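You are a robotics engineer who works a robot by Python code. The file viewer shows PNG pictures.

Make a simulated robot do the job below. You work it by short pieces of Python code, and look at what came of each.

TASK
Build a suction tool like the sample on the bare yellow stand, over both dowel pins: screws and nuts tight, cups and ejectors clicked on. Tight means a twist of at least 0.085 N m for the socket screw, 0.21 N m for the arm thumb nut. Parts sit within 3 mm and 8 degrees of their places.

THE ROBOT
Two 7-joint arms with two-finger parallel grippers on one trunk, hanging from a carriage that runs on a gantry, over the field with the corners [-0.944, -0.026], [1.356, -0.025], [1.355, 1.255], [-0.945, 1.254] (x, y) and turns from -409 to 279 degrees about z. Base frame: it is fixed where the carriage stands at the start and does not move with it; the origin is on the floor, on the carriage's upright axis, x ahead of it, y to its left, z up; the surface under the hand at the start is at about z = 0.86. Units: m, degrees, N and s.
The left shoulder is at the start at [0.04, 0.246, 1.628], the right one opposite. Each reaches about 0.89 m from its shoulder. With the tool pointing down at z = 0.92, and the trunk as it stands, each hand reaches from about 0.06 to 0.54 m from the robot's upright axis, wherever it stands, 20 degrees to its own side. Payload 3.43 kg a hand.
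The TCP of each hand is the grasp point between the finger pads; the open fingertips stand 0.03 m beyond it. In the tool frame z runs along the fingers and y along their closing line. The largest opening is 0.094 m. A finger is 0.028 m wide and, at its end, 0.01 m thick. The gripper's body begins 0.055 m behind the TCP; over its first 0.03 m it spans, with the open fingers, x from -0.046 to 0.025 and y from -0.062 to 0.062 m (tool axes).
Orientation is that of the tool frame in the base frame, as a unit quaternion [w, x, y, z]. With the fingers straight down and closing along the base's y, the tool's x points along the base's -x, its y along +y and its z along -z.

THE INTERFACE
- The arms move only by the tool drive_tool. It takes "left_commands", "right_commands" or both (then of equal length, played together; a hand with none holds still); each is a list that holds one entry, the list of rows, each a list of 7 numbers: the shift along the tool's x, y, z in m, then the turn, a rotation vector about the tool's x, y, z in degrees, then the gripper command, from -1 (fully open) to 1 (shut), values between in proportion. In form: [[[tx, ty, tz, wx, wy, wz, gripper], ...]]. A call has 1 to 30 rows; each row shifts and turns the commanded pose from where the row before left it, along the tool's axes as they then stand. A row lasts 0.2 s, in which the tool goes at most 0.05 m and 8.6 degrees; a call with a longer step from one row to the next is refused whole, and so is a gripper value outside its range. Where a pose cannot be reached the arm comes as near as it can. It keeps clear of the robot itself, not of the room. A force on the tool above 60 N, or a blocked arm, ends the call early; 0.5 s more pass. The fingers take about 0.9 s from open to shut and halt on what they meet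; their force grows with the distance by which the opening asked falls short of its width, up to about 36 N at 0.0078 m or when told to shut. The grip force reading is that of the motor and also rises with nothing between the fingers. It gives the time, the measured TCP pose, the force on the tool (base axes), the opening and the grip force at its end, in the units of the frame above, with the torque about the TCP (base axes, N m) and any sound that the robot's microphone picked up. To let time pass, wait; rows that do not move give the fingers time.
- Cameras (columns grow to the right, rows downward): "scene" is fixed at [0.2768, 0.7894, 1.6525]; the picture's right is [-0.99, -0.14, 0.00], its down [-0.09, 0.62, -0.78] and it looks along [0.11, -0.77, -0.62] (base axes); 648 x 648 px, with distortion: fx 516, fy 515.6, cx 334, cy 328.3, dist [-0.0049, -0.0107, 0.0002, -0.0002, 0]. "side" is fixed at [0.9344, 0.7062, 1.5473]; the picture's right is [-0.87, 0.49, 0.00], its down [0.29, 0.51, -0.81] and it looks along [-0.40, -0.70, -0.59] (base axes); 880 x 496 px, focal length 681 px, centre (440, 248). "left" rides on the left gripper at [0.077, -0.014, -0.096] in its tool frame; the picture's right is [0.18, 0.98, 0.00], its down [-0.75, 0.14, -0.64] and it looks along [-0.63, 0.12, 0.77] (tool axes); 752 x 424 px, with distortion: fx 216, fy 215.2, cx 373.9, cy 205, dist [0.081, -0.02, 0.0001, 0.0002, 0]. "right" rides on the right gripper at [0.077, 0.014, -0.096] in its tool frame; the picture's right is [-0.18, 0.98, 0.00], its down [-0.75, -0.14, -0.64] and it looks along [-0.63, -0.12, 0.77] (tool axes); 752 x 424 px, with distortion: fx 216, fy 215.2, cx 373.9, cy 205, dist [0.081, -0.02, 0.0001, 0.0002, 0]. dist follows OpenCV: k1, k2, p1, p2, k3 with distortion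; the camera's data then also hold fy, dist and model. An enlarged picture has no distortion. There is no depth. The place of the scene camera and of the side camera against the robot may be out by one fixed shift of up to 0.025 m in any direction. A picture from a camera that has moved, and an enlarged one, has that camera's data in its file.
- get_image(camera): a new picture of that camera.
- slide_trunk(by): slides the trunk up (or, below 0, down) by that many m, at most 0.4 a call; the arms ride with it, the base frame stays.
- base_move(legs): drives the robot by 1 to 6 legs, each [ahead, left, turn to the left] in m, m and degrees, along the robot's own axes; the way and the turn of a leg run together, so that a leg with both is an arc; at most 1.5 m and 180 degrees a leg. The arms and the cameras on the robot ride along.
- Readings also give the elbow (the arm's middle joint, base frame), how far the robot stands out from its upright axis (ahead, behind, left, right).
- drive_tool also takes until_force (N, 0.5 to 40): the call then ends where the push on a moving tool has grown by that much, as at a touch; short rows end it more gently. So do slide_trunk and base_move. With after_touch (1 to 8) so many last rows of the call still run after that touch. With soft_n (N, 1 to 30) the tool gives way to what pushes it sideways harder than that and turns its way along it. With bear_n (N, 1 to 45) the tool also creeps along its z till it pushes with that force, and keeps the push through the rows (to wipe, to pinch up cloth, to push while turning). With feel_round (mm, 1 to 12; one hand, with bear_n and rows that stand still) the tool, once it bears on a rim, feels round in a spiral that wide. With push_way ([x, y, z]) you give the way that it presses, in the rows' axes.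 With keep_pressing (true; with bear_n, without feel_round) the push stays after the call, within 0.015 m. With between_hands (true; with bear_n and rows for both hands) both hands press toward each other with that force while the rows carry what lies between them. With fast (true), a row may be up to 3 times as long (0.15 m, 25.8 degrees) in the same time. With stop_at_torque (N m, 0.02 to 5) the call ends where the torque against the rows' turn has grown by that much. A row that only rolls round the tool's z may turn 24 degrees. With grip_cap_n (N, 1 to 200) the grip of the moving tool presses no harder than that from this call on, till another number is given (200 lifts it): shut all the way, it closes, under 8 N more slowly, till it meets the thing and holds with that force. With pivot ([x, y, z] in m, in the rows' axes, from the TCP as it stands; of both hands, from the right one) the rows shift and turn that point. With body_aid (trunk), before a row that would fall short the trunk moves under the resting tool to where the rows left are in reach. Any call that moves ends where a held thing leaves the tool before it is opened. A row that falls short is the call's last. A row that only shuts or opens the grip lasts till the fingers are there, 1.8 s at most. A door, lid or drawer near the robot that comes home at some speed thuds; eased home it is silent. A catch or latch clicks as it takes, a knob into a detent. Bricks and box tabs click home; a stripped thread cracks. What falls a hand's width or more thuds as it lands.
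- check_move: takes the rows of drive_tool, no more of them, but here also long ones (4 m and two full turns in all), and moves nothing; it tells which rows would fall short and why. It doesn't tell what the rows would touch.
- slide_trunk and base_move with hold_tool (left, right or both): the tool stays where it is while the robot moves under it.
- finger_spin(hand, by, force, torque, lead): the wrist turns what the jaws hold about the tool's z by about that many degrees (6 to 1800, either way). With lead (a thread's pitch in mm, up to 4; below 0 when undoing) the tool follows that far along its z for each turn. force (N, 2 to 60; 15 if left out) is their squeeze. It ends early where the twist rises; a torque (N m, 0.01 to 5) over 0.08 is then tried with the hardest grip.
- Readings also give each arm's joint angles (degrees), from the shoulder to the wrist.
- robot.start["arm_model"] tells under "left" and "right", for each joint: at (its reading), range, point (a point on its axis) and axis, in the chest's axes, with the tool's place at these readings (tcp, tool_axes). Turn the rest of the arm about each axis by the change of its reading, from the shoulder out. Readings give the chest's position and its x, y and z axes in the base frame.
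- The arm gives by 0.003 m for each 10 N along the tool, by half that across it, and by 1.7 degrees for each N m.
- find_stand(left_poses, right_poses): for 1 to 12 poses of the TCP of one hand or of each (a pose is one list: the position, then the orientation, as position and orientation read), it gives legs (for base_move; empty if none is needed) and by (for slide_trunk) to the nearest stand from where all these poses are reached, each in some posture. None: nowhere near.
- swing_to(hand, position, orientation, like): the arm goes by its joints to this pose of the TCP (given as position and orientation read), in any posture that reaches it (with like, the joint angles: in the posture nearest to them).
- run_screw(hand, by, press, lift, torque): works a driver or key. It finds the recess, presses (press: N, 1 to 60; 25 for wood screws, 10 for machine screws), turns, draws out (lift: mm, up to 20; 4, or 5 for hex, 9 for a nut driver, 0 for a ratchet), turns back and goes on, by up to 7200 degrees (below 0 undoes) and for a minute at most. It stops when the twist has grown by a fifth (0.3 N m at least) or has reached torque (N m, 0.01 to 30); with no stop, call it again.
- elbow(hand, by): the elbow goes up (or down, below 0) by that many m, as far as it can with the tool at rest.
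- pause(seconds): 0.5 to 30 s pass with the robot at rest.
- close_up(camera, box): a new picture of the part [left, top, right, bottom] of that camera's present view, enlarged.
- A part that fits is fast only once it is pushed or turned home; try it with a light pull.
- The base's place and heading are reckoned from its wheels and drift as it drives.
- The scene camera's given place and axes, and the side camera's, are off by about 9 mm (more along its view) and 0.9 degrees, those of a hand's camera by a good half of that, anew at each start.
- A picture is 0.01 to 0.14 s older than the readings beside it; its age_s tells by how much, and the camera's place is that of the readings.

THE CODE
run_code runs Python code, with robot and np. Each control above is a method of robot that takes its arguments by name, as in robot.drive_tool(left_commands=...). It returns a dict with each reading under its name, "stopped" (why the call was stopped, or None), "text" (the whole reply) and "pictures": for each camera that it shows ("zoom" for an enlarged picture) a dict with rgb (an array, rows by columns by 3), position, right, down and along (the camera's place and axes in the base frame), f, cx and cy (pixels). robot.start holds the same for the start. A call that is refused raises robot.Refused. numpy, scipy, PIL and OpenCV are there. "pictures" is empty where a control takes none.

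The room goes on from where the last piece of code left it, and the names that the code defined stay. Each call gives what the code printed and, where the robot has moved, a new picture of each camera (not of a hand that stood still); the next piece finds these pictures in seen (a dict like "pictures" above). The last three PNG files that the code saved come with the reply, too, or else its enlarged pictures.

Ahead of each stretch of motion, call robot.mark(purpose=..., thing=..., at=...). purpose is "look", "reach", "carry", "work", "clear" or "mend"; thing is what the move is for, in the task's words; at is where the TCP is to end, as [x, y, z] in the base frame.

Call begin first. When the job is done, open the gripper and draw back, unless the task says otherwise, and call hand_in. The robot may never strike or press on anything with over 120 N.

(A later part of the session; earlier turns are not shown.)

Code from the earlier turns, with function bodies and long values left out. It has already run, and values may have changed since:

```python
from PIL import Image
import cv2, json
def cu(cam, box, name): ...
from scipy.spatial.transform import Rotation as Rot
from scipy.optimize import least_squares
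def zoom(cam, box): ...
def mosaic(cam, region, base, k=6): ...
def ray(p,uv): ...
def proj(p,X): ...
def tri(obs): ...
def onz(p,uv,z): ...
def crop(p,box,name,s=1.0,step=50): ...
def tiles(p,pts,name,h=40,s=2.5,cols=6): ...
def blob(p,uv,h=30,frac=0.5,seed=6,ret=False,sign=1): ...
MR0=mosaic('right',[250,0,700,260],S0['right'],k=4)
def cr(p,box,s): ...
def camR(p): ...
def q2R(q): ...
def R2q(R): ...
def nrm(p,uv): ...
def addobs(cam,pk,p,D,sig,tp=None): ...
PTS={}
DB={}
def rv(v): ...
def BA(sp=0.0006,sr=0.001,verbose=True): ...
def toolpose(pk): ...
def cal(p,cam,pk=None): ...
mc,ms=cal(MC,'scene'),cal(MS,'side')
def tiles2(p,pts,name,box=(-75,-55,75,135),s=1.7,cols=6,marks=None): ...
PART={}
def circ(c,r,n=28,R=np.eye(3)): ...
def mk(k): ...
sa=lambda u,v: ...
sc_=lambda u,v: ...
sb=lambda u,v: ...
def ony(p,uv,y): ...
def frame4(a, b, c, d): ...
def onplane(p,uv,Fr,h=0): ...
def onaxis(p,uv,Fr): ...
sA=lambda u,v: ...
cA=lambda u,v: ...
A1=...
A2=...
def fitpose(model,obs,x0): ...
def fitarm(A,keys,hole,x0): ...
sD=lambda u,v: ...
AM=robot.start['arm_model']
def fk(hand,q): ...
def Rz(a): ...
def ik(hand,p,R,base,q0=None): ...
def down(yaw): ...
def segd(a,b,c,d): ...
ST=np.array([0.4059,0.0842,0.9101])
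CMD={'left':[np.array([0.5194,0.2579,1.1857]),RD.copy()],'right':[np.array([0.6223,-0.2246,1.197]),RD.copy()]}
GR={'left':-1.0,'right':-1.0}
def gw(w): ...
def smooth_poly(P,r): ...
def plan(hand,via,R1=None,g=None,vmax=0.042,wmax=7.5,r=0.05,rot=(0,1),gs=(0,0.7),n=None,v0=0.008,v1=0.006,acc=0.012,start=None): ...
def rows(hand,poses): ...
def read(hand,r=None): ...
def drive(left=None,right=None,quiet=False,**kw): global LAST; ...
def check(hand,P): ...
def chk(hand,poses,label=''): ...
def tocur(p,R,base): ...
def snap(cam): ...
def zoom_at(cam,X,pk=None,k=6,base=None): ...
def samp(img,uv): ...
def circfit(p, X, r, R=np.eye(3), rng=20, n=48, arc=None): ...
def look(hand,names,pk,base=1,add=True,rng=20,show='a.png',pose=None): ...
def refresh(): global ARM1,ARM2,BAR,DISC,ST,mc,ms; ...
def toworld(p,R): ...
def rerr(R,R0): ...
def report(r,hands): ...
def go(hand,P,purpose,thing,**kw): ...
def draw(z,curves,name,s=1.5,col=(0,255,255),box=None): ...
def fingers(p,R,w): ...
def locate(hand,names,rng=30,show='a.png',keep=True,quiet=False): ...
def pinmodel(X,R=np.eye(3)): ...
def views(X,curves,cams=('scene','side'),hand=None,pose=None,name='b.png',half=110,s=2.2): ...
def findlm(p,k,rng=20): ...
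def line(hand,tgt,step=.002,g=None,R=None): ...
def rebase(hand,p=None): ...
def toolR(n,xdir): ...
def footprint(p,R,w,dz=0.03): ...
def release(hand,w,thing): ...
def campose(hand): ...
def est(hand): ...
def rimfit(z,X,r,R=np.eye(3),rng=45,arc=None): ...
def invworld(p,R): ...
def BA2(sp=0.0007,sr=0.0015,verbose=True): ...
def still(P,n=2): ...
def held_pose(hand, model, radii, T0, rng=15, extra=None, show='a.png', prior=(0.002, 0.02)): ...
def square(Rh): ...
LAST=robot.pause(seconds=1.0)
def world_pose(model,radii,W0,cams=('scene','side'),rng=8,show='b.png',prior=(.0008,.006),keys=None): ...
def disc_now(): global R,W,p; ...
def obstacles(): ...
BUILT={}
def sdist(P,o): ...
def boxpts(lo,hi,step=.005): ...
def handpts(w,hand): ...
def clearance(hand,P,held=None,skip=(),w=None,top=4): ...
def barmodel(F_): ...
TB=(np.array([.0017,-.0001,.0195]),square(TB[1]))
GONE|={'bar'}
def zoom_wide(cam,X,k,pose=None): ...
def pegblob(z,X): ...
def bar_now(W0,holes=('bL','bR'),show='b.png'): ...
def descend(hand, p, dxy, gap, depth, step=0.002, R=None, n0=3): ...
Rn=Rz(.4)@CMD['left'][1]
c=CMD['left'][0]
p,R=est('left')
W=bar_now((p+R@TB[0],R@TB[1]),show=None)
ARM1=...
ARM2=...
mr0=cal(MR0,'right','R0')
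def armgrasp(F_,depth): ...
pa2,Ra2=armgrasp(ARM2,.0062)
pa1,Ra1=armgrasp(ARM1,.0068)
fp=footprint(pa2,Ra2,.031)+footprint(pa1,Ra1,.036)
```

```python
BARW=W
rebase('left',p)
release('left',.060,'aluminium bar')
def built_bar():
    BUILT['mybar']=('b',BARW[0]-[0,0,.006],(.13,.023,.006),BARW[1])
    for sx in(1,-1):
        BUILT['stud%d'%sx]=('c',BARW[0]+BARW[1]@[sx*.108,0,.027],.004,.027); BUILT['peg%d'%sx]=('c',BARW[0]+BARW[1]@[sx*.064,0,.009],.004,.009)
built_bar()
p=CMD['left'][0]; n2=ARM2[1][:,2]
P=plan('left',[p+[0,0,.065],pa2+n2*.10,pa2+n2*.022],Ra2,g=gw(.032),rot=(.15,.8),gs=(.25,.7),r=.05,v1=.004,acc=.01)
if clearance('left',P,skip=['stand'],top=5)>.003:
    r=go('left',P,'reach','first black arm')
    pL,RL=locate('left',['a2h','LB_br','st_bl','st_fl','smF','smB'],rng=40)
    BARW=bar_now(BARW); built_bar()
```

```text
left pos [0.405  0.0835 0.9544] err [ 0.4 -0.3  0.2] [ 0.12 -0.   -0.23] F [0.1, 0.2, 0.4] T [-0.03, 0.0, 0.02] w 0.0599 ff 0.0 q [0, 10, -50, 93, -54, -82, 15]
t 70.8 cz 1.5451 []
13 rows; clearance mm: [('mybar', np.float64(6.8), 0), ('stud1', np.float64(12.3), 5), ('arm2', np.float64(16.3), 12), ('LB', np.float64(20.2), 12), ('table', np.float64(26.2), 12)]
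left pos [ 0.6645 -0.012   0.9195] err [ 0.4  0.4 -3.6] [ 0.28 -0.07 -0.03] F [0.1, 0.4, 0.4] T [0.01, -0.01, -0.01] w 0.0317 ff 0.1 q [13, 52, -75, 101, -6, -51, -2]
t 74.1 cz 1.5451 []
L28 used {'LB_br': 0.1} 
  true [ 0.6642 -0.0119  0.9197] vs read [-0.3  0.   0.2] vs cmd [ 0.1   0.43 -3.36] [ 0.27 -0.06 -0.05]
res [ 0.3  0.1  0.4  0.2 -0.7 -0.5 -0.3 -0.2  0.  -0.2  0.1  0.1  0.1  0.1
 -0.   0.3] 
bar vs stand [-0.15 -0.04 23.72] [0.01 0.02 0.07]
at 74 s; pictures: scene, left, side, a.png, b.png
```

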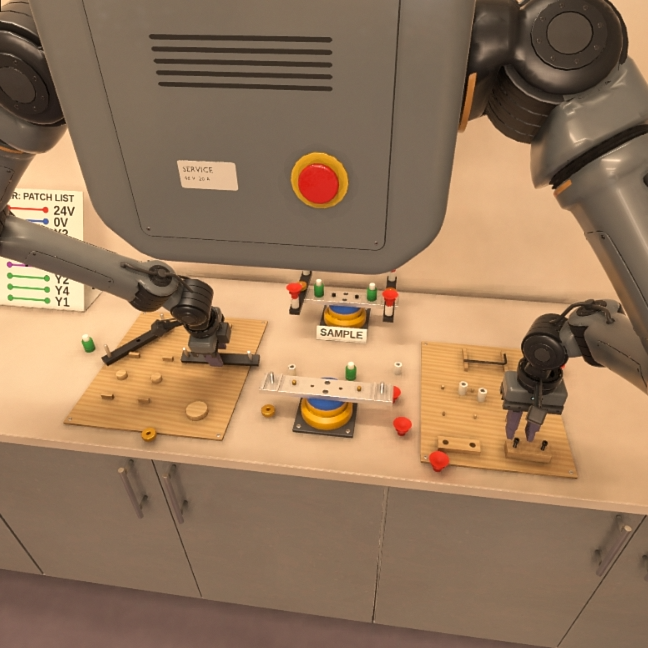

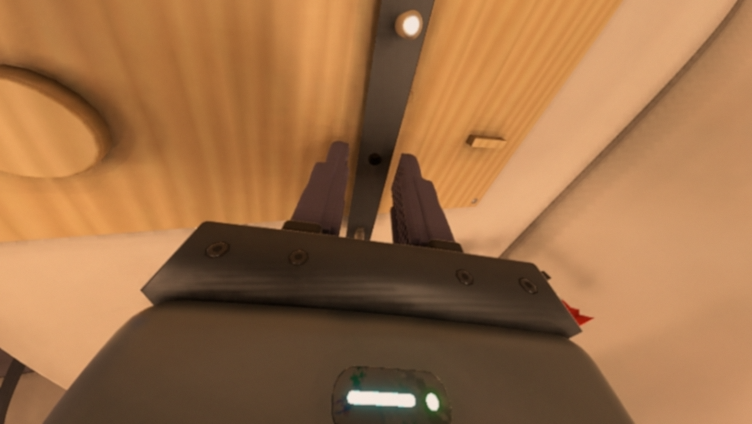

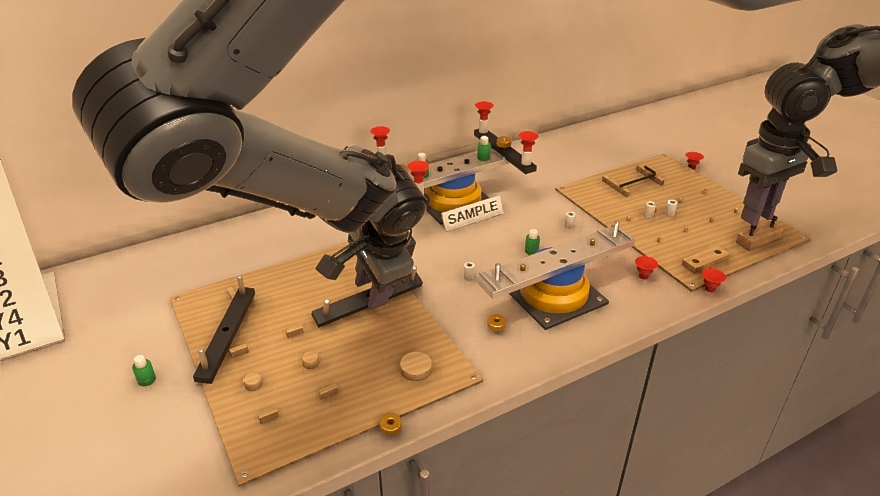

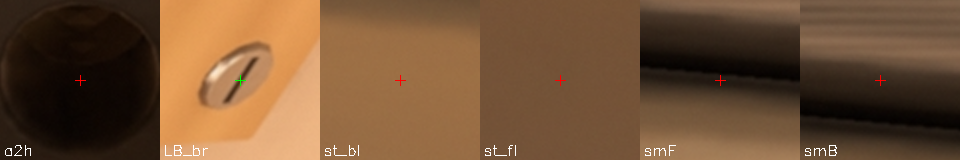

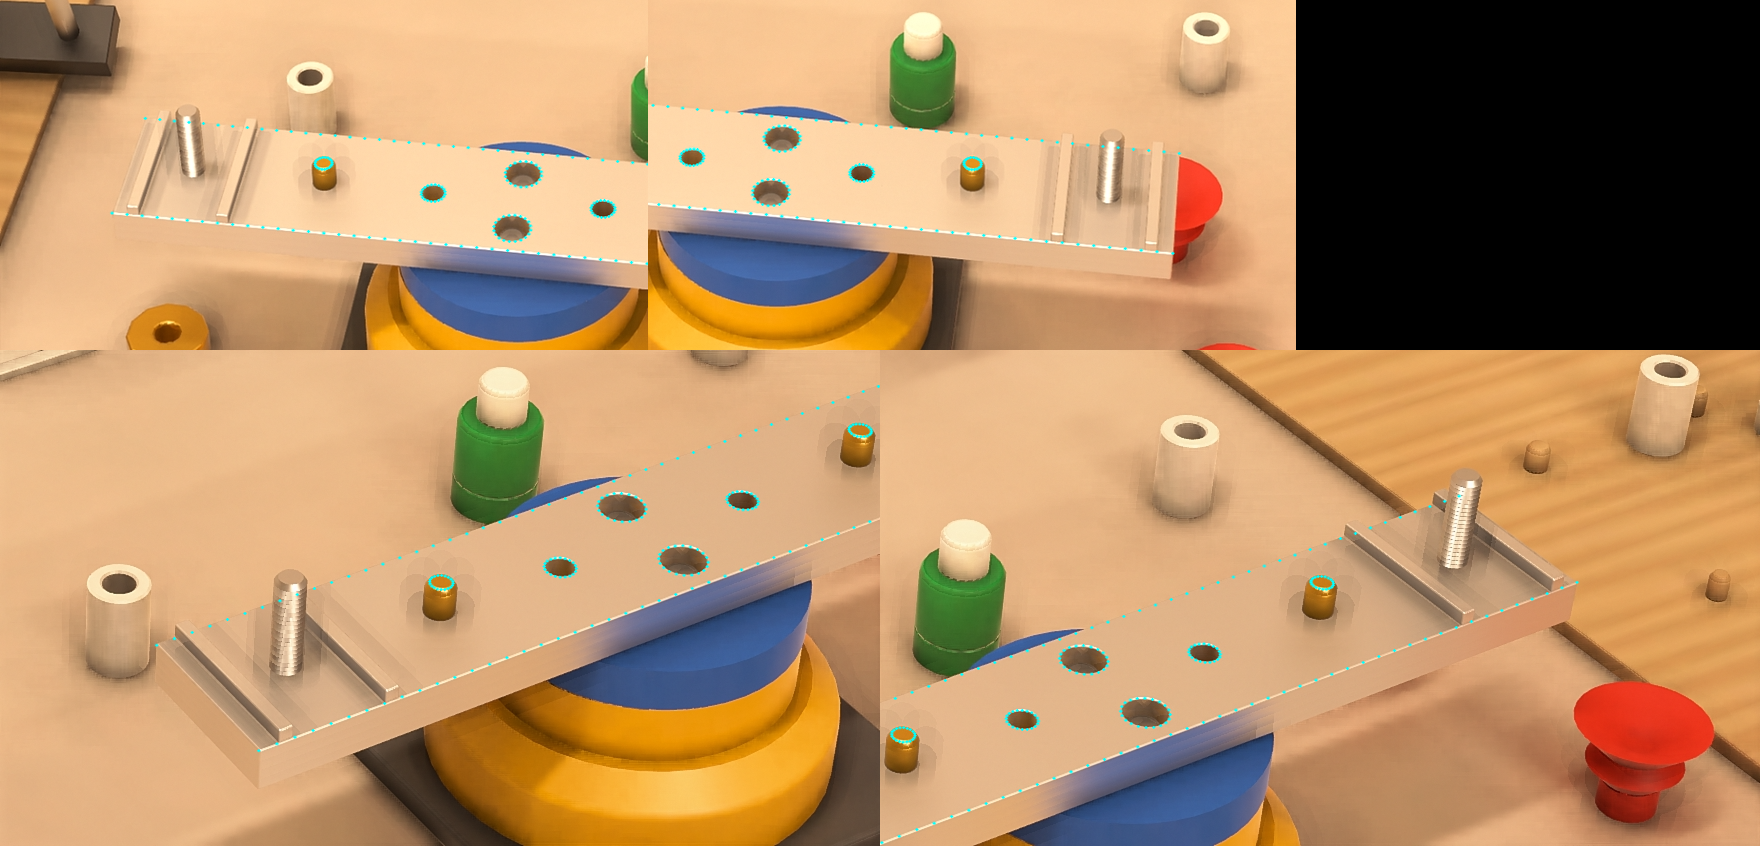

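```python
p,R=locate('right',['RB_fr','RB_fl','w1','w2','st_br'],rng=40)
z=zoom_at('right',PART['sc1']-[0,0,.005],(p,R))
def screwmodel(X,L=.034): return [circ(X,.005),circ(X-[0,0,.006],.005),circ(X-[0,0,.0195],.003),circ(X-[0,0,.006+L],.003)]
Y,ok,e=rimfit(z,PART['sc1'],.0048,rng=12); print((Y-PART['sc1'])*1000,ok,e)
draw(z,screwmodel(PART['sc1'])+fingers(p,R,.0233),'b.png')
err=p-CMD['right'][0]; rebase('right',CMD['right'][0]+err*.8)
g=PART['sc1']+[0,0,.03-.0065]
r=go('right',still(plan('right',[g+[0,0,.008],g],g=gw(.019),r=.005,vmax=.006,v0=.004,v1=.002),1),'reach','first socket screw')
p,R=locate('right',['RB_fr','RB_fl','w1','w2','st_br'],rng=40)
z=zoom_at('right',PART['sc1']-[0,0,.005],(p,R)); draw(z,screwmodel(PART['sc1'])+fingers(p,R,LAST['right_grip_width']),'c.png')
print('head top in tool',(R.T@(PART['sc1']-p)*1000).round(2))
```

```text
R29 used {'RB_fr': 0.4, 'w1': 1.1, 'w2': 2.5, 'st_br': 0.8} 
  true [0.0455 0.1431 0.9479] vs read [ 1.5  0.8 -0. ] vs cmd [-0.71 -0.2   1.  ] [-0.04 -0.   -0.1 ]
[-0.2311208   0.25007575  0.        ] 1.0 0.6428764371179244
right pos [0.0464 0.1431 0.929 ] err [ 0.2 -0.2  0.6] [-0.    0.16  0.08] F [-1.0, -0.4, 0.3] T [0.0, 0.02, 0.0] w 0.0195 ff 0.0 q [-40, 31, 5, 106, -49, -53, 59]
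t 75.3 cz 1.5451 []
R30 used {'RB_fr': 0.1, 'w1': 0.3, 'w2': 0.3} 
  true [0.0462 0.1435 0.9289] vs read [-0.2  0.4 -0.1] vs cmd [0.01 0.15 0.51] [ 0.01  0.18 -0.13]
head top in tool [-0.16  0.06 24.01]
at 75 s; pictures: scene, right, side, b.png, a.png, c.png
```

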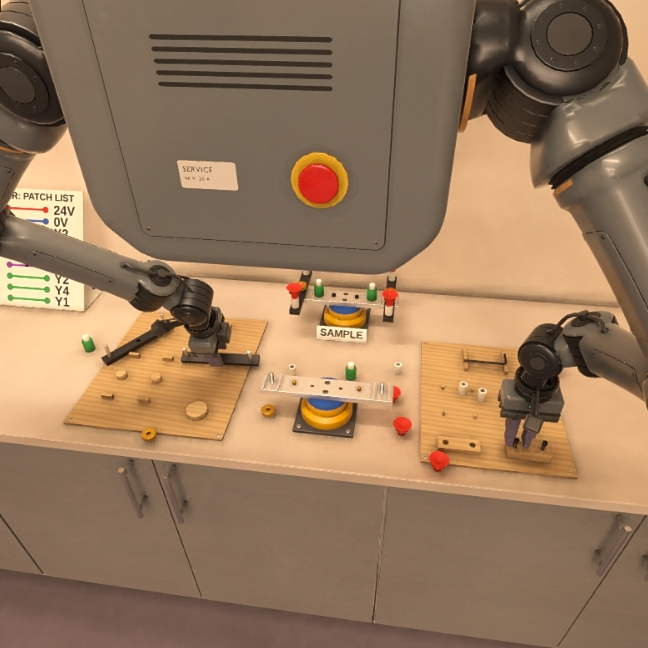

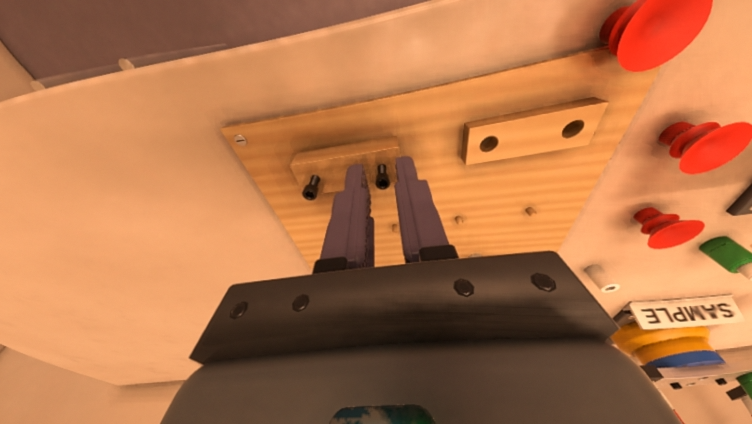

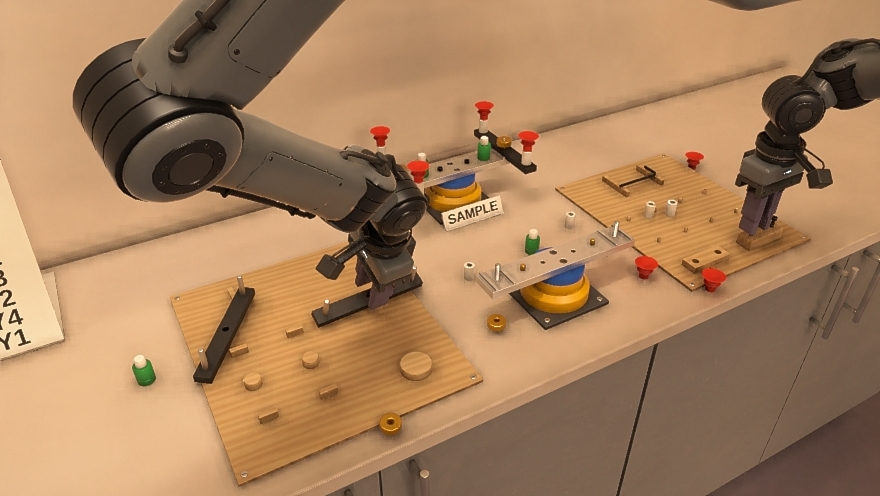

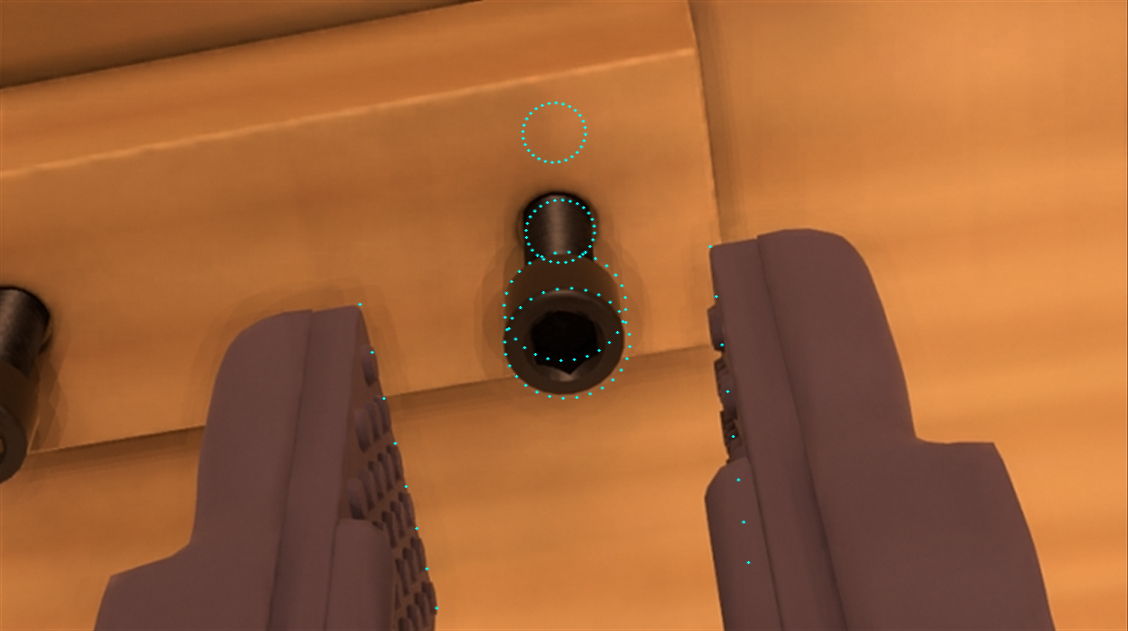

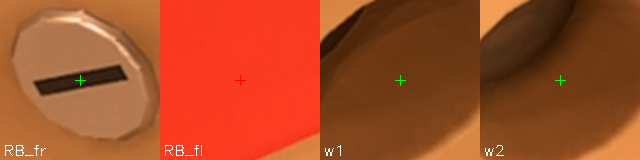

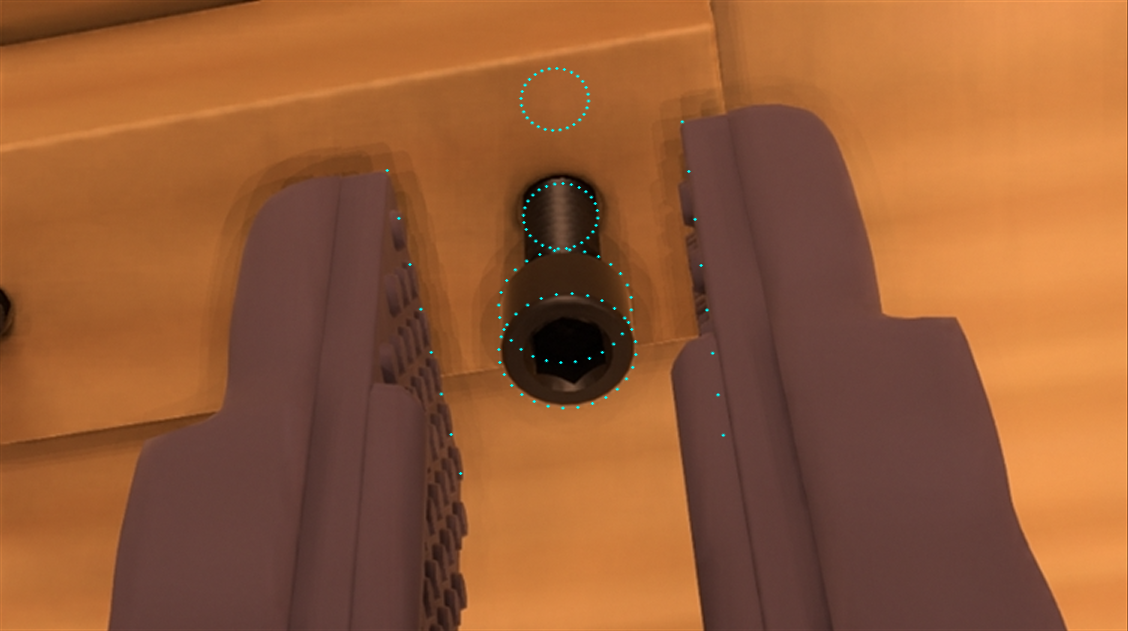

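```python
def grip(hand,thing,g=1.0,**kw):
    p,R=CMD[hand]; robot.mark(purpose='reach',thing=thing,at=[round(float(x),4) for x in p]); return drive(**{hand:[(p,R,g)]},**kw)
grip('right','first socket screw')
TS=np.array([-.0001,0,.0240]); hs=boxpts((-.003,-.003,.03),(.003,.003,.064)); GONE|={'sc1'}
rebase('right',p); Rc=CMD['right'][1]
HL=PTS['hL']+[0,0,.024]; HR=PTS['hR']+[0,0,.024]
tgt=HL+[0,0,.007+.040]-Rc@TS
def liftcarry(hand,up,via,R1=None,ustep=(.003,.005,.007,.009),**kw):
    p,R=CMD[hand]; P=[];z=0;i=0
    while z<up-1e-6:
        z=min(up,z+ustep[min(i,len(ustep)-1)]); i+=1; P.append((p+[0,0,z],R,GR[hand]))
    kw.setdefault('v0',.010)
    return P+plan(hand,via,R1,start=(P[-1][0],R),**kw)
P=liftcarry('right',.024,[p+[0,0,.085],[.37,.135,1.022],tgt+[0,0,.018],tgt],r=.05,v1=.003,acc=.01)
if clearance('right',P,hs,skip=['RB','table'],w=.009)>.003:
    r=go('right',still(P,1),'carry','first socket screw')
    p,R=locate('right',['st_fl','st_fr','RB_fl','LB_fr'])
    X=p+R@TS; print('head vs hole',((X-HL)*1000).round(2))
    views(X-[0,0,.025],screwmodel(X)+[circ(HL,.0039)],hand='right',pose=(p,R),half=130,s=2.2)
```

```text
right pos [0.0464 0.1433 0.9288] err [ 0.2 -0.   0.4] [-0.    0.16  0.08] F [-0.7, 0.7, -0.1] T [0.03, -0.01, 0.0] w 0.0083 ff 35.8 q [-40, 31, 5, 106, -49, -53, 59]
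t 76.3 cz 1.5451 []
19 rows; clearance mm: [('mybar', np.float64(7.3), 18), ('stand', np.float64(19.0), 18), ('sc2', np.float64(25.2), 0), ('peg1', np.float64(28.8), 18)]
Traceback (most recent call last):
  File "code56", line 17, in <module>
    r=go('right',still(P,1),'carry','first socket screw')
  File "code24", line 23, in go
    if 'short' in a['text']: raise RuntimeError(a['text'])
                             ^^^^^^^^^^^^^^^^^^^^^^^^^^^^^
RuntimeError: right hand would fall short: row 13, 14, 15, 16 (row 13: joint 5, 7 at its end (1 is at the shoulder); short by 0.007 m and 0.0 degrees; another posture of the arm reaches the last pose; with body_aid the robot looks for a place from which the rows are in reach)
at 76 s; pictures: scene, right, side
```

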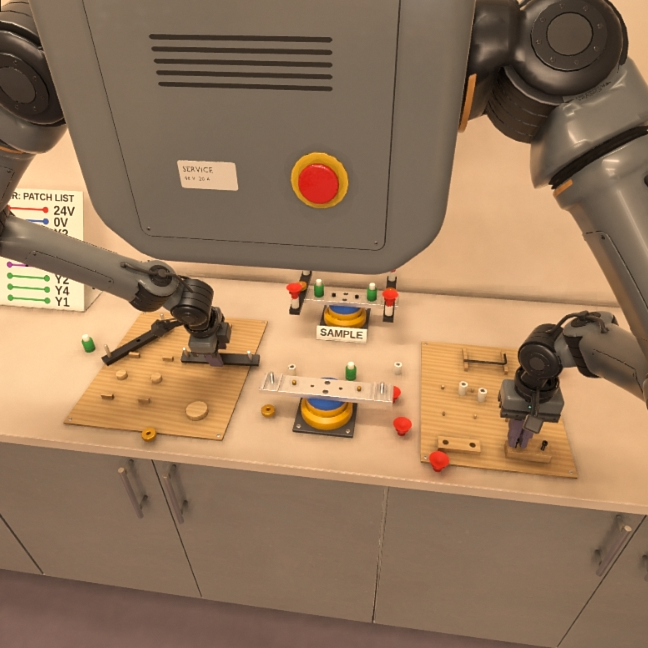

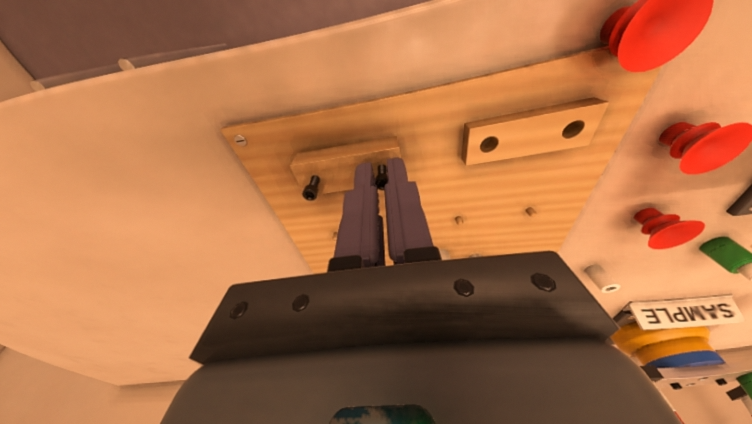

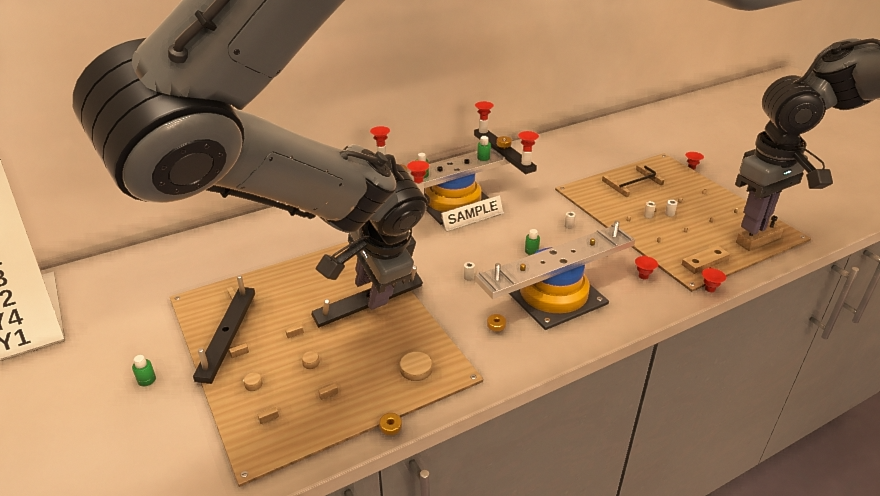

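```python
def ok(hand,P):
    a=robot.check_move(**{hand+'_commands':[rows(hand,P[:30])]}); print(len(P),a['text'][:200]); return 'short' not in a['text']
for via in ([[.06,.12,.99],[.2,.04,1.01],[.37,.04,1.022]],[[.06,.13,1.0],[.25,.08,1.04]]):
    P=liftcarry('right',.024,[p+[0,0,.05]]+via+[tgt+[0,0,.018],tgt],r=.06,v1=.003,acc=.01)
    clearance('right',P,hs,skip=['RB','table'],w=.009); ok('right',P)
Image.new('RGB',(8,8)).save('a.png')
```

```text
19 rows; clearance mm: [('mybar', np.float64(7.3), 18), ('stand', np.float64(19.0), 18), ('sc2', np.float64(25.2), 0), ('peg1', np.float64(28.8), 18)]
19 every row is in reach
18 rows; clearance mm: [('mybar', np.float64(7.3), 17), ('stud-1', np.float64(10.7), 12), ('stand', np.float64(19.0), 17), ('sc2', np.float64(25.2), 0)]
18 right hand would fall short: row 13, 14, 15, 16 (row 13: joint 5, 7 at its end (1 is at the shoulder); short by 0.011 m and 0.0 degrees; another posture of the arm reaches the last pose; with body_aid
at 76 s; pictures: scene, side, a.png
```

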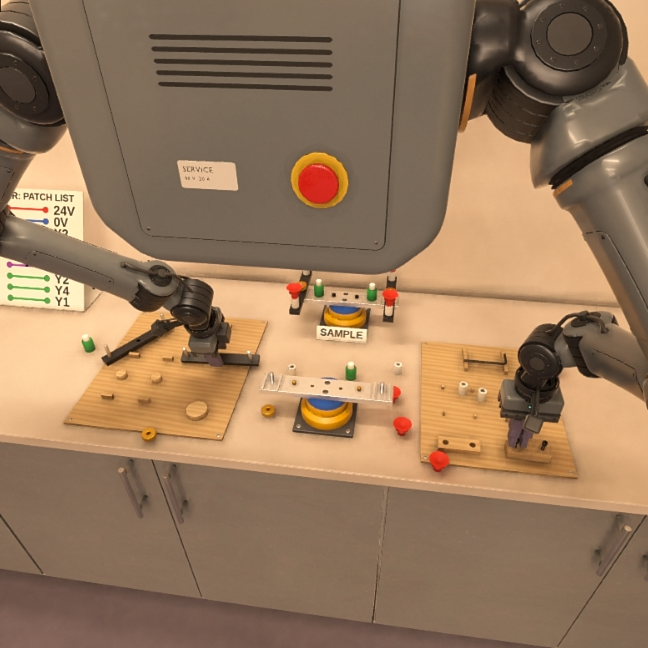

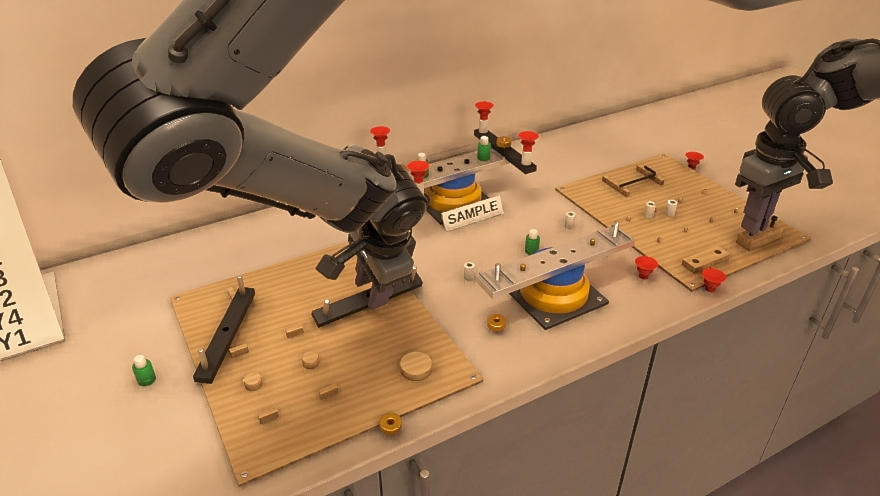

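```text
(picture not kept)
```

```python
def basenow(): 
    c=toworld(np.array(LAST['chest position']),np.eye(3))[0]; return (c[0],c[1],-90.06+np.degrees(DB[1][2]),c[2])
def fkw(hand,q):
    b=basenow(); t,R,pts=fk(hand,q); Rb=Rz(b[2]); o=np.array([b[0],b[1],b[3]]); return Rb@t+o,Rb@R,pts@Rb.T+o
def simik(hand,P,q=None,W=np.ones(7)):
    q=np.array(LAST[hand+'_joint angles'] if q is None else q,float); Q=[]
    for p_,R_,_ in P:
        for it in range(6):
            t,R,_=fkw(hand,q); e=np.r_[p_-t,.3*Rot.from_matrix(R_@R.T).as_rotvec()]
            J=np.zeros((6,7))
            for j in range(7):
                d=q.copy(); d[j]+=.1; t2,R2,_=fkw(hand,d); J[:,j]=np.r_[t2-t,.3*cv2.Rodrigues(R2@R.T)[0].ravel()]/.1
            q=q+W*(np.linalg.pinv(J*W)@e)*(.5 if it<2 else 1)
        Q.append(q.copy())
    return np.array(Q)
P=liftcarry('right',.024,[p+[0,0,.05],[.06,.12,.99],[.2,.04,1.01],[.37,.04,1.022],tgt+[0,0,.018],tgt],r=.06,v1=.003,acc=.01)
print(simik('right',P).round(0))
q0=simik('right',line('right',p+[0,0,.07],.01))[-1]; print(q0.round(0))
q1,e,_=ik('right',tgt+[0,0,.025],Rc,basenow()); print(q1.round(0),e)
for a in np.linspace(0,1,9):
    t,R_,_=fkw('right',q0+(q1-q0)*a); print(t.round(3),np.degrees(np.arccos(-R_[2,2])).round(1))
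```

```text
[[ -40.   31.    6.  107.  -49.  -53.   60.]
 [ -41.   31.    6.  108.  -51.  -53.   61.]
 [ -41.   31.    7.  109.  -53.  -54.   62.]
 [ -41.   31.    8.  110.  -55.  -54.   65.]
 [ -42.   31.   10.  113.  -60.  -55.   68.]
 [ -39.   31.   11.  115.  -68.  -56.   75.]
 [ -33.   30.    8.  115.  -75.  -60.   83.]
 [ -27.   27.    3.  115.  -84.  -64.   93.]
 [ -19.   25.   -2.  113.  -94.  -68.  105.]
 [ -11.   23.  -10.  111. -103.  -70.  119.]
 [  -4.   21.  -19.  108. -110.  -71.  133.]
 [   2.   19.  -29.  106. -114.  -71.  145.]
 [   7.   16.  -37.  103. -117.  -71.  155.]
 [  11.   13.  -45.  100. -118.  -71.  163.]
 [  15.    9.  -51.   97. -118.  -71.  169.]
 [  16.    5.  -56.   94. -118.  -71.  174.]
 [  17.    3.  -60.   92. -118.  -72.  177.]
 [  15.    2.  -59.   90. -115.  -75.  174.]
 [  13.    2.  -57.   89. -112.  -77.  169.]]
[-42.  32.  14. 118. -70. -55.  78.]
[-10.   7. -47. 108. -24. -97.  72.] 0.0002333323879566851
[0.046 0.143 0.999] 0.0
[0.092 0.129 0.982] 1.0
[0.14  0.114 0.971] 1.7
[0.191 0.101 0.967] 2.0
[0.242 0.09  0.968] 2.2
[0.294 0.083 0.976] 2.0
[0.344 0.079 0.99 ] 1.7
[0.391 0.079 1.008] 1.0
[0.434 0.084 1.029] 0.0
at 76 s; pictures: none, as the robot has not moved
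```

```python
qs=[-10,13,-55,99,6,-84,50]; s0=fkw('right',qs)[:2]; g=PART['sc1']+[0,0,.042]
P0=plan('right',[s0[0]+[0,0,.055],g+[0,0,.05],g],down(90),r=.04,start=s0); print('min-norm replay',simik('right',P0,qs)[-1].round(0),'seen [-41,31,8,110,-55,-54,64]')
def swingpath(hand,q0,q1,n=12): return [(*fkw(hand,q0+(q1-q0)*a)[:2],GR[hand]) for a in np.linspace(0,1,n+1)[1:]]
def ik5(hand,p_,R_,j5=0,q0=None):
    rng=np.array(AM[hand]['range']); q0=np.array([-10,10,-30,100,j5,-85,30.] if q0 is None else q0,float)
    def res(q):
        t,Rt,_=fkw(hand,q); return np.r_[(t-p_)*1000,cv2.Rodrigues(Rt@R_.T)[0].ravel()*300,(q[4]-j5)*.3]
    s=least_squares(res,q0,bounds=(rng[:,0]+1,rng[:,1]-1)); return s.x,np.linalg.norm(s.fun[:6])
for zs,e in((.06,[.24,.03,1.02]),(.07,[.30,.02,1.03]),(.07,[.36,.025,1.035])):
    q0=simik('right',line('right',p+[0,0,zs],.01))[-1]
    q1,er=ik5('right',np.array(e),Rc,5); SP=swingpath('right',q0,q1); print(q1.round(0),er,np.array([s_[0] for s_ in SP])[::2].round(3).tolist())
    keep=CMD['right']; CMD['right']=[p+[0,0,zs],Rc]; clearance('right',SP,hs,w=.009); CMD['right']=keep
    print('  then',simik('right',plan('right',[tgt+[0,0,.025],tgt],start=(np.array(e),Rc)),q1)[-1].round(0))
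```

```text
min-norm replay [-30. -19.  39. 112. -23. -76. -21.] seen [-41,31,8,110,-55,-54,64]
[-24.   8. -17. 118.   5. -92.  14.] 1.3877787807814457e-13 [[0.06, 0.125, 0.985], [0.087, 0.093, 0.981], [0.115, 0.068, 0.983], [0.145, 0.049, 0.989], [0.18, 0.037, 0.998], [0.219, 0.031, 1.012]]
12 rows; clearance mm: [('sl4', np.float64(48.2), 5), ('mybar', np.float64(48.7), 11), ('sl3', np.float64(49.8), 6), ('sc2', np.float64(51.4), 0)]
  then [ -6.  11. -58. 105.   9. -93.  50.]
[-17.  10. -29. 115.   5. -96.  26.] 1.173986207947996e-13 [[0.064, 0.123, 0.992], [0.101, 0.087, 0.985], [0.14, 0.058, 0.985], [0.182, 0.037, 0.991], [0.226, 0.024, 1.003], [0.275, 0.019, 1.02]]
12 rows; clearance mm: [('mybar', np.float64(45.0), 10), ('sl3', np.float64(50.5), 5), ('sl4', np.float64(53.9), 4), ('RB', np.float64(55.3), 3)]
  then [ -6.  11. -58. 105.   8. -93.  51.]
[-11.  10. -40. 112.   5. -97.  36.] 1.517160707280699e-06 [[0.069, 0.123, 0.99], [0.118, 0.086, 0.98], [0.168, 0.056, 0.979], [0.222, 0.035, 0.987], [0.277, 0.024, 1.001], [0.332, 0.022, 1.022]]
12 rows; clearance mm: [('mybar', np.float64(38.1), 7), ('cup1', np.float64(43.4), 7), ('stud-1', np.float64(46.7), 8), ('RB', np.float64(49.5), 3)]
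  then [ -6.  10. -58. 105.   7. -93.  51.]
at 76 s; pictures: none, as the robot has not moved
```

```python
def swing(hand,p_,R_,q,purpose,thing):
    global LAST
    robot.mark(purpose=purpose,thing=thing,at=[round(float(x),4) for x in p_])
    a,b=invworld(np.array(p_),R_)
    LAST=robot.swing_to(hand=hand,position=[float(x) for x in a],orientation=[float(x) for x in R2q(b)],like=[float(x) for x in q])
    CMD[hand]=[np.array(p_,float),R_.copy()]; report(LAST,[hand]); return LAST
P=[(p+[0,0,z_],Rc,1.0) for z_ in(.003,.008,.015,.024,.038,.055,.07)]
r=go('right',P,'carry','first socket screw')
e=np.array([.30,.02,1.03]); q1,er=ik5('right',e,down(90),5)
if not r['stopped']:
    r=swing('right',e,down(90),q1,'carry','first socket screw')
    Rc=down(90); tgt=HL+[0,0,.007+.040]-Rc@TS
    P=plan('right',[tgt+[0,0,.022],tgt],r=.03,v1=.003,acc=.01)
    if not r['stopped'] and clearance('right',P,hs,w=.009)>.003:
        r=go('right',still(P,1),'carry','first socket screw')
        p,R=locate('right',['st_fl','st_fr','RB_fl','LB_fr'])
        X=p+R@TS; print('head vs hole',((X-HL)*1000).round(2))
        views(X-[0,0,.025],screwmodel(X)+[circ(HL,.0039)],hand='right',pose=(p,R),half=130,s=2.2)
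```

```text
right pos [0.0453 0.1426 0.9992] err [-0.9 -0.9  0.3] [-0.    0.16  0.08] F [0.5, -0.2, -0.4] T [0.01, 0.0, 0.01] w 0.0083 ff 36.3 q [-42, 32, 14, 118, -71, -55, 78]
t 78.2 cz 1.5451 []
Traceback (most recent call last):
  File "code60", line 12, in <module>
    r=swing('right',e,down(90),q1,'carry','first socket screw')
  File "code60", line 6, in swing
    LAST=robot.swing_to(hand=hand,position=[float(x) for x in a],orientation=[float(x) for x in R2q(b)],like=[float(x) for x in q])
Refused: it found no way there; nothing moved
at 78 s; pictures: scene, right, side
```

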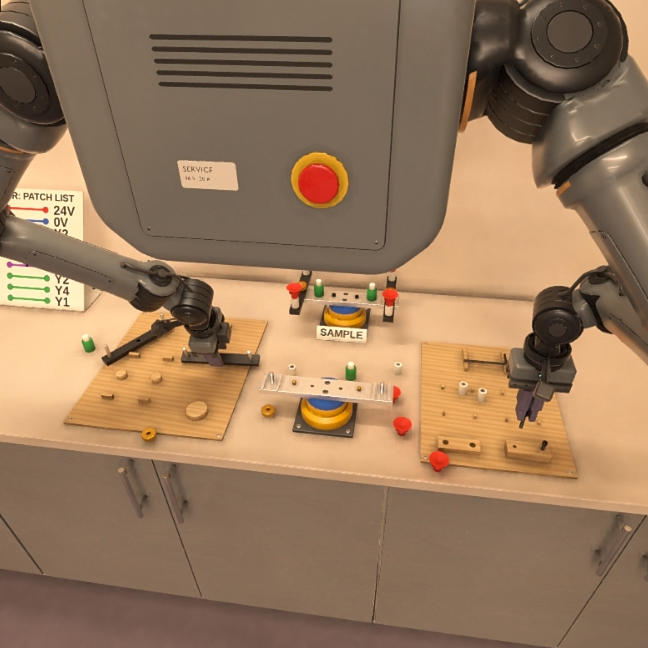

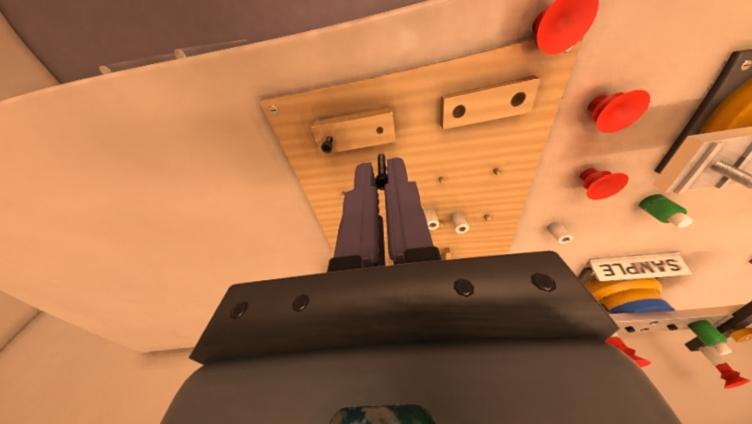

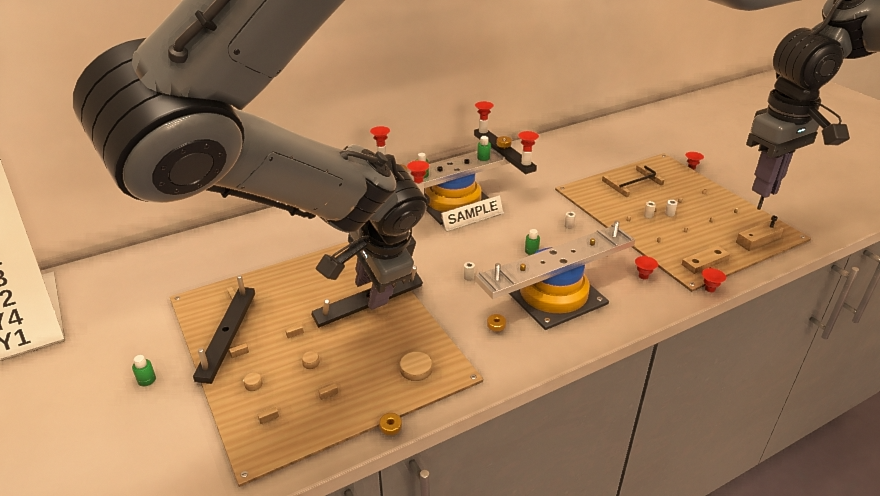

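```python
q0=np.array(LAST['right_joint angles']); done=False
for e,j5 in(([.30,.02,1.03],-15),([.24,.03,1.02],5),([.24,.03,1.0],0),([.34,.02,1.045],5),([.22,.0,1.0],-10)):
    e=np.array(e); q1,er=ik5('right',e,down(90),j5); print(e,q1.round(0),round(er,2))
    if er<.5 and clearance('right',swingpath('right',q0,q1),hs,w=.009,top=2)>.03:
        try: r=swing('right',e,down(90),q1,'carry','first socket screw'); done=True; break
        except robot.Refused as ex: print('refused',ex)
```

```text
[0.3  0.02 1.03] [-19.   6. -22. 115. -15. -96.  38.] 0.0
12 rows; clearance mm: [('mybar', np.float64(38.7), 10), ('stud-1', np.float64(50.6), 10)]
right pos [0.2994 0.0215 1.0294] err [-0.6  1.5 -0.6] [ 0.16 -0.16  0.24] F [-0.3, -0.1, 0.1] T [0.02, 0.04, 0.0] w 0.0083 ff 35.9 q [-19, 6, -21, 115, -16, -96, 38]
t 81.5 cz 1.5453 []
at 82 s; pictures: scene, right, side
```

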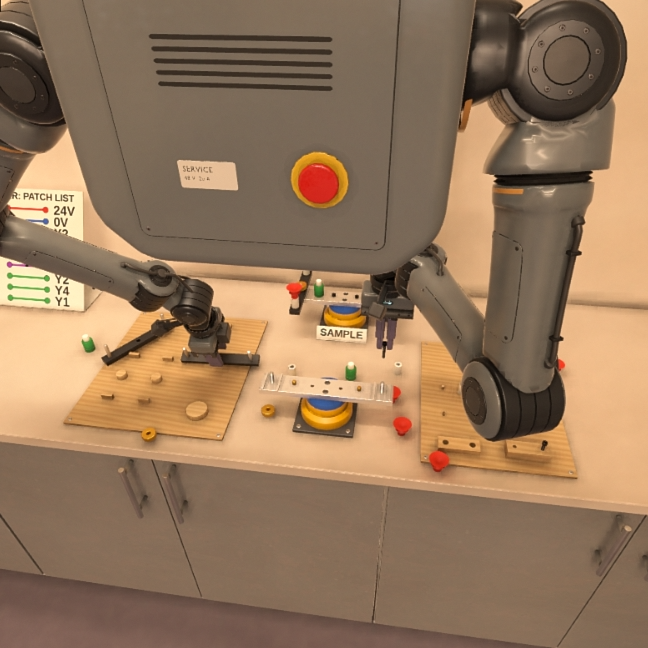

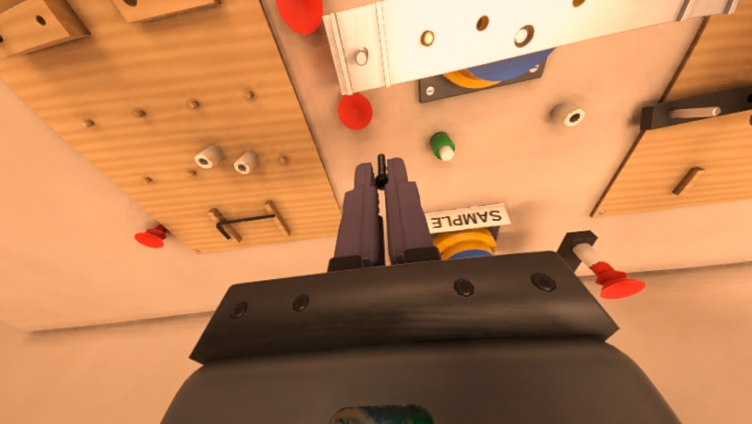

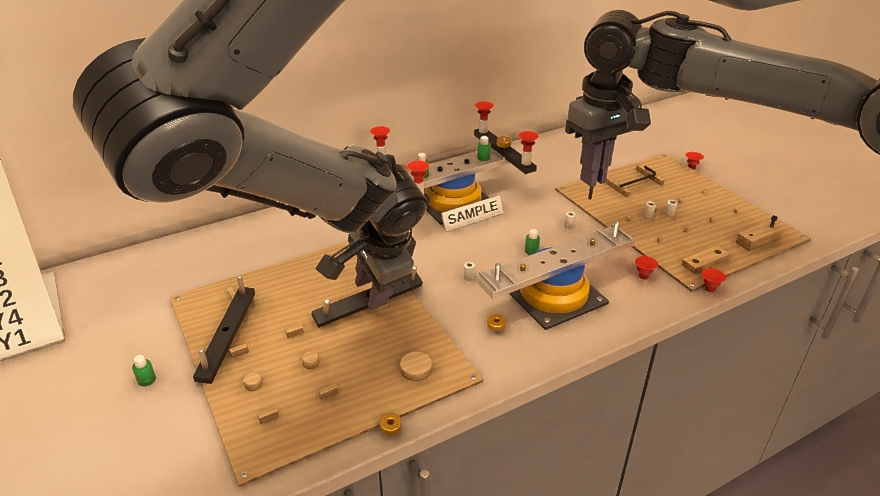

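```python
Rc=CMD['right'][1]; tgt=HL+[0,0,.009+.040]-Rc@TS
P=plan('right',[tgt+[0,0,.022],tgt],r=.03,v1=.003,acc=.01)
if clearance('right',P,hs,w=.009)>.003:
    r=go('right',still(P,1),'carry','first socket screw')
    p,R=locate('right',['st_fl','st_fr','RB_fl','LB_fr','w1'])
    X=p+R@TS; print('head vs hole',((X-HL)*1000).round(2))
    views(X-[0,0,.03],screwmodel(X)+[circ(HL,.0039)],hand='right',pose=(p,R),half=90,s=3.2)
```

```text
8 rows; clearance mm: [('mybar', np.float64(9.3), 7), ('stand', np.float64(21.0), 7), ('peg1', np.float64(28.8), 7), ('peg-1', np.float64(39.5), 3)]
right pos [0.4354 0.084  1.0078] err [1.2 0.3 1.5] [ 0.16 -0.16  0.24] F [-0.2, 0.2, 0.3] T [0.01, 0.04, 0.0] w 0.0083 ff 36.1 q [-8, 9, -52, 106, -11, -93, 64]
t 83.4 cz 1.5453 []
R31 used {'st_fl': 0.1, 'st_fr': 0.2, 'RB_fl': 0.2, 'w1': 0.5} 
  true [0.4354 0.0845 1.0076] vs read [ 0.1  0.4 -0.2] vs cmd [1.26 0.72 1.26] [ 0.18 -0.2   0.09]
head vs hole [ 1.34  0.8  50.26]
at 83 s; pictures: scene, right, side, a.png, b.png
```

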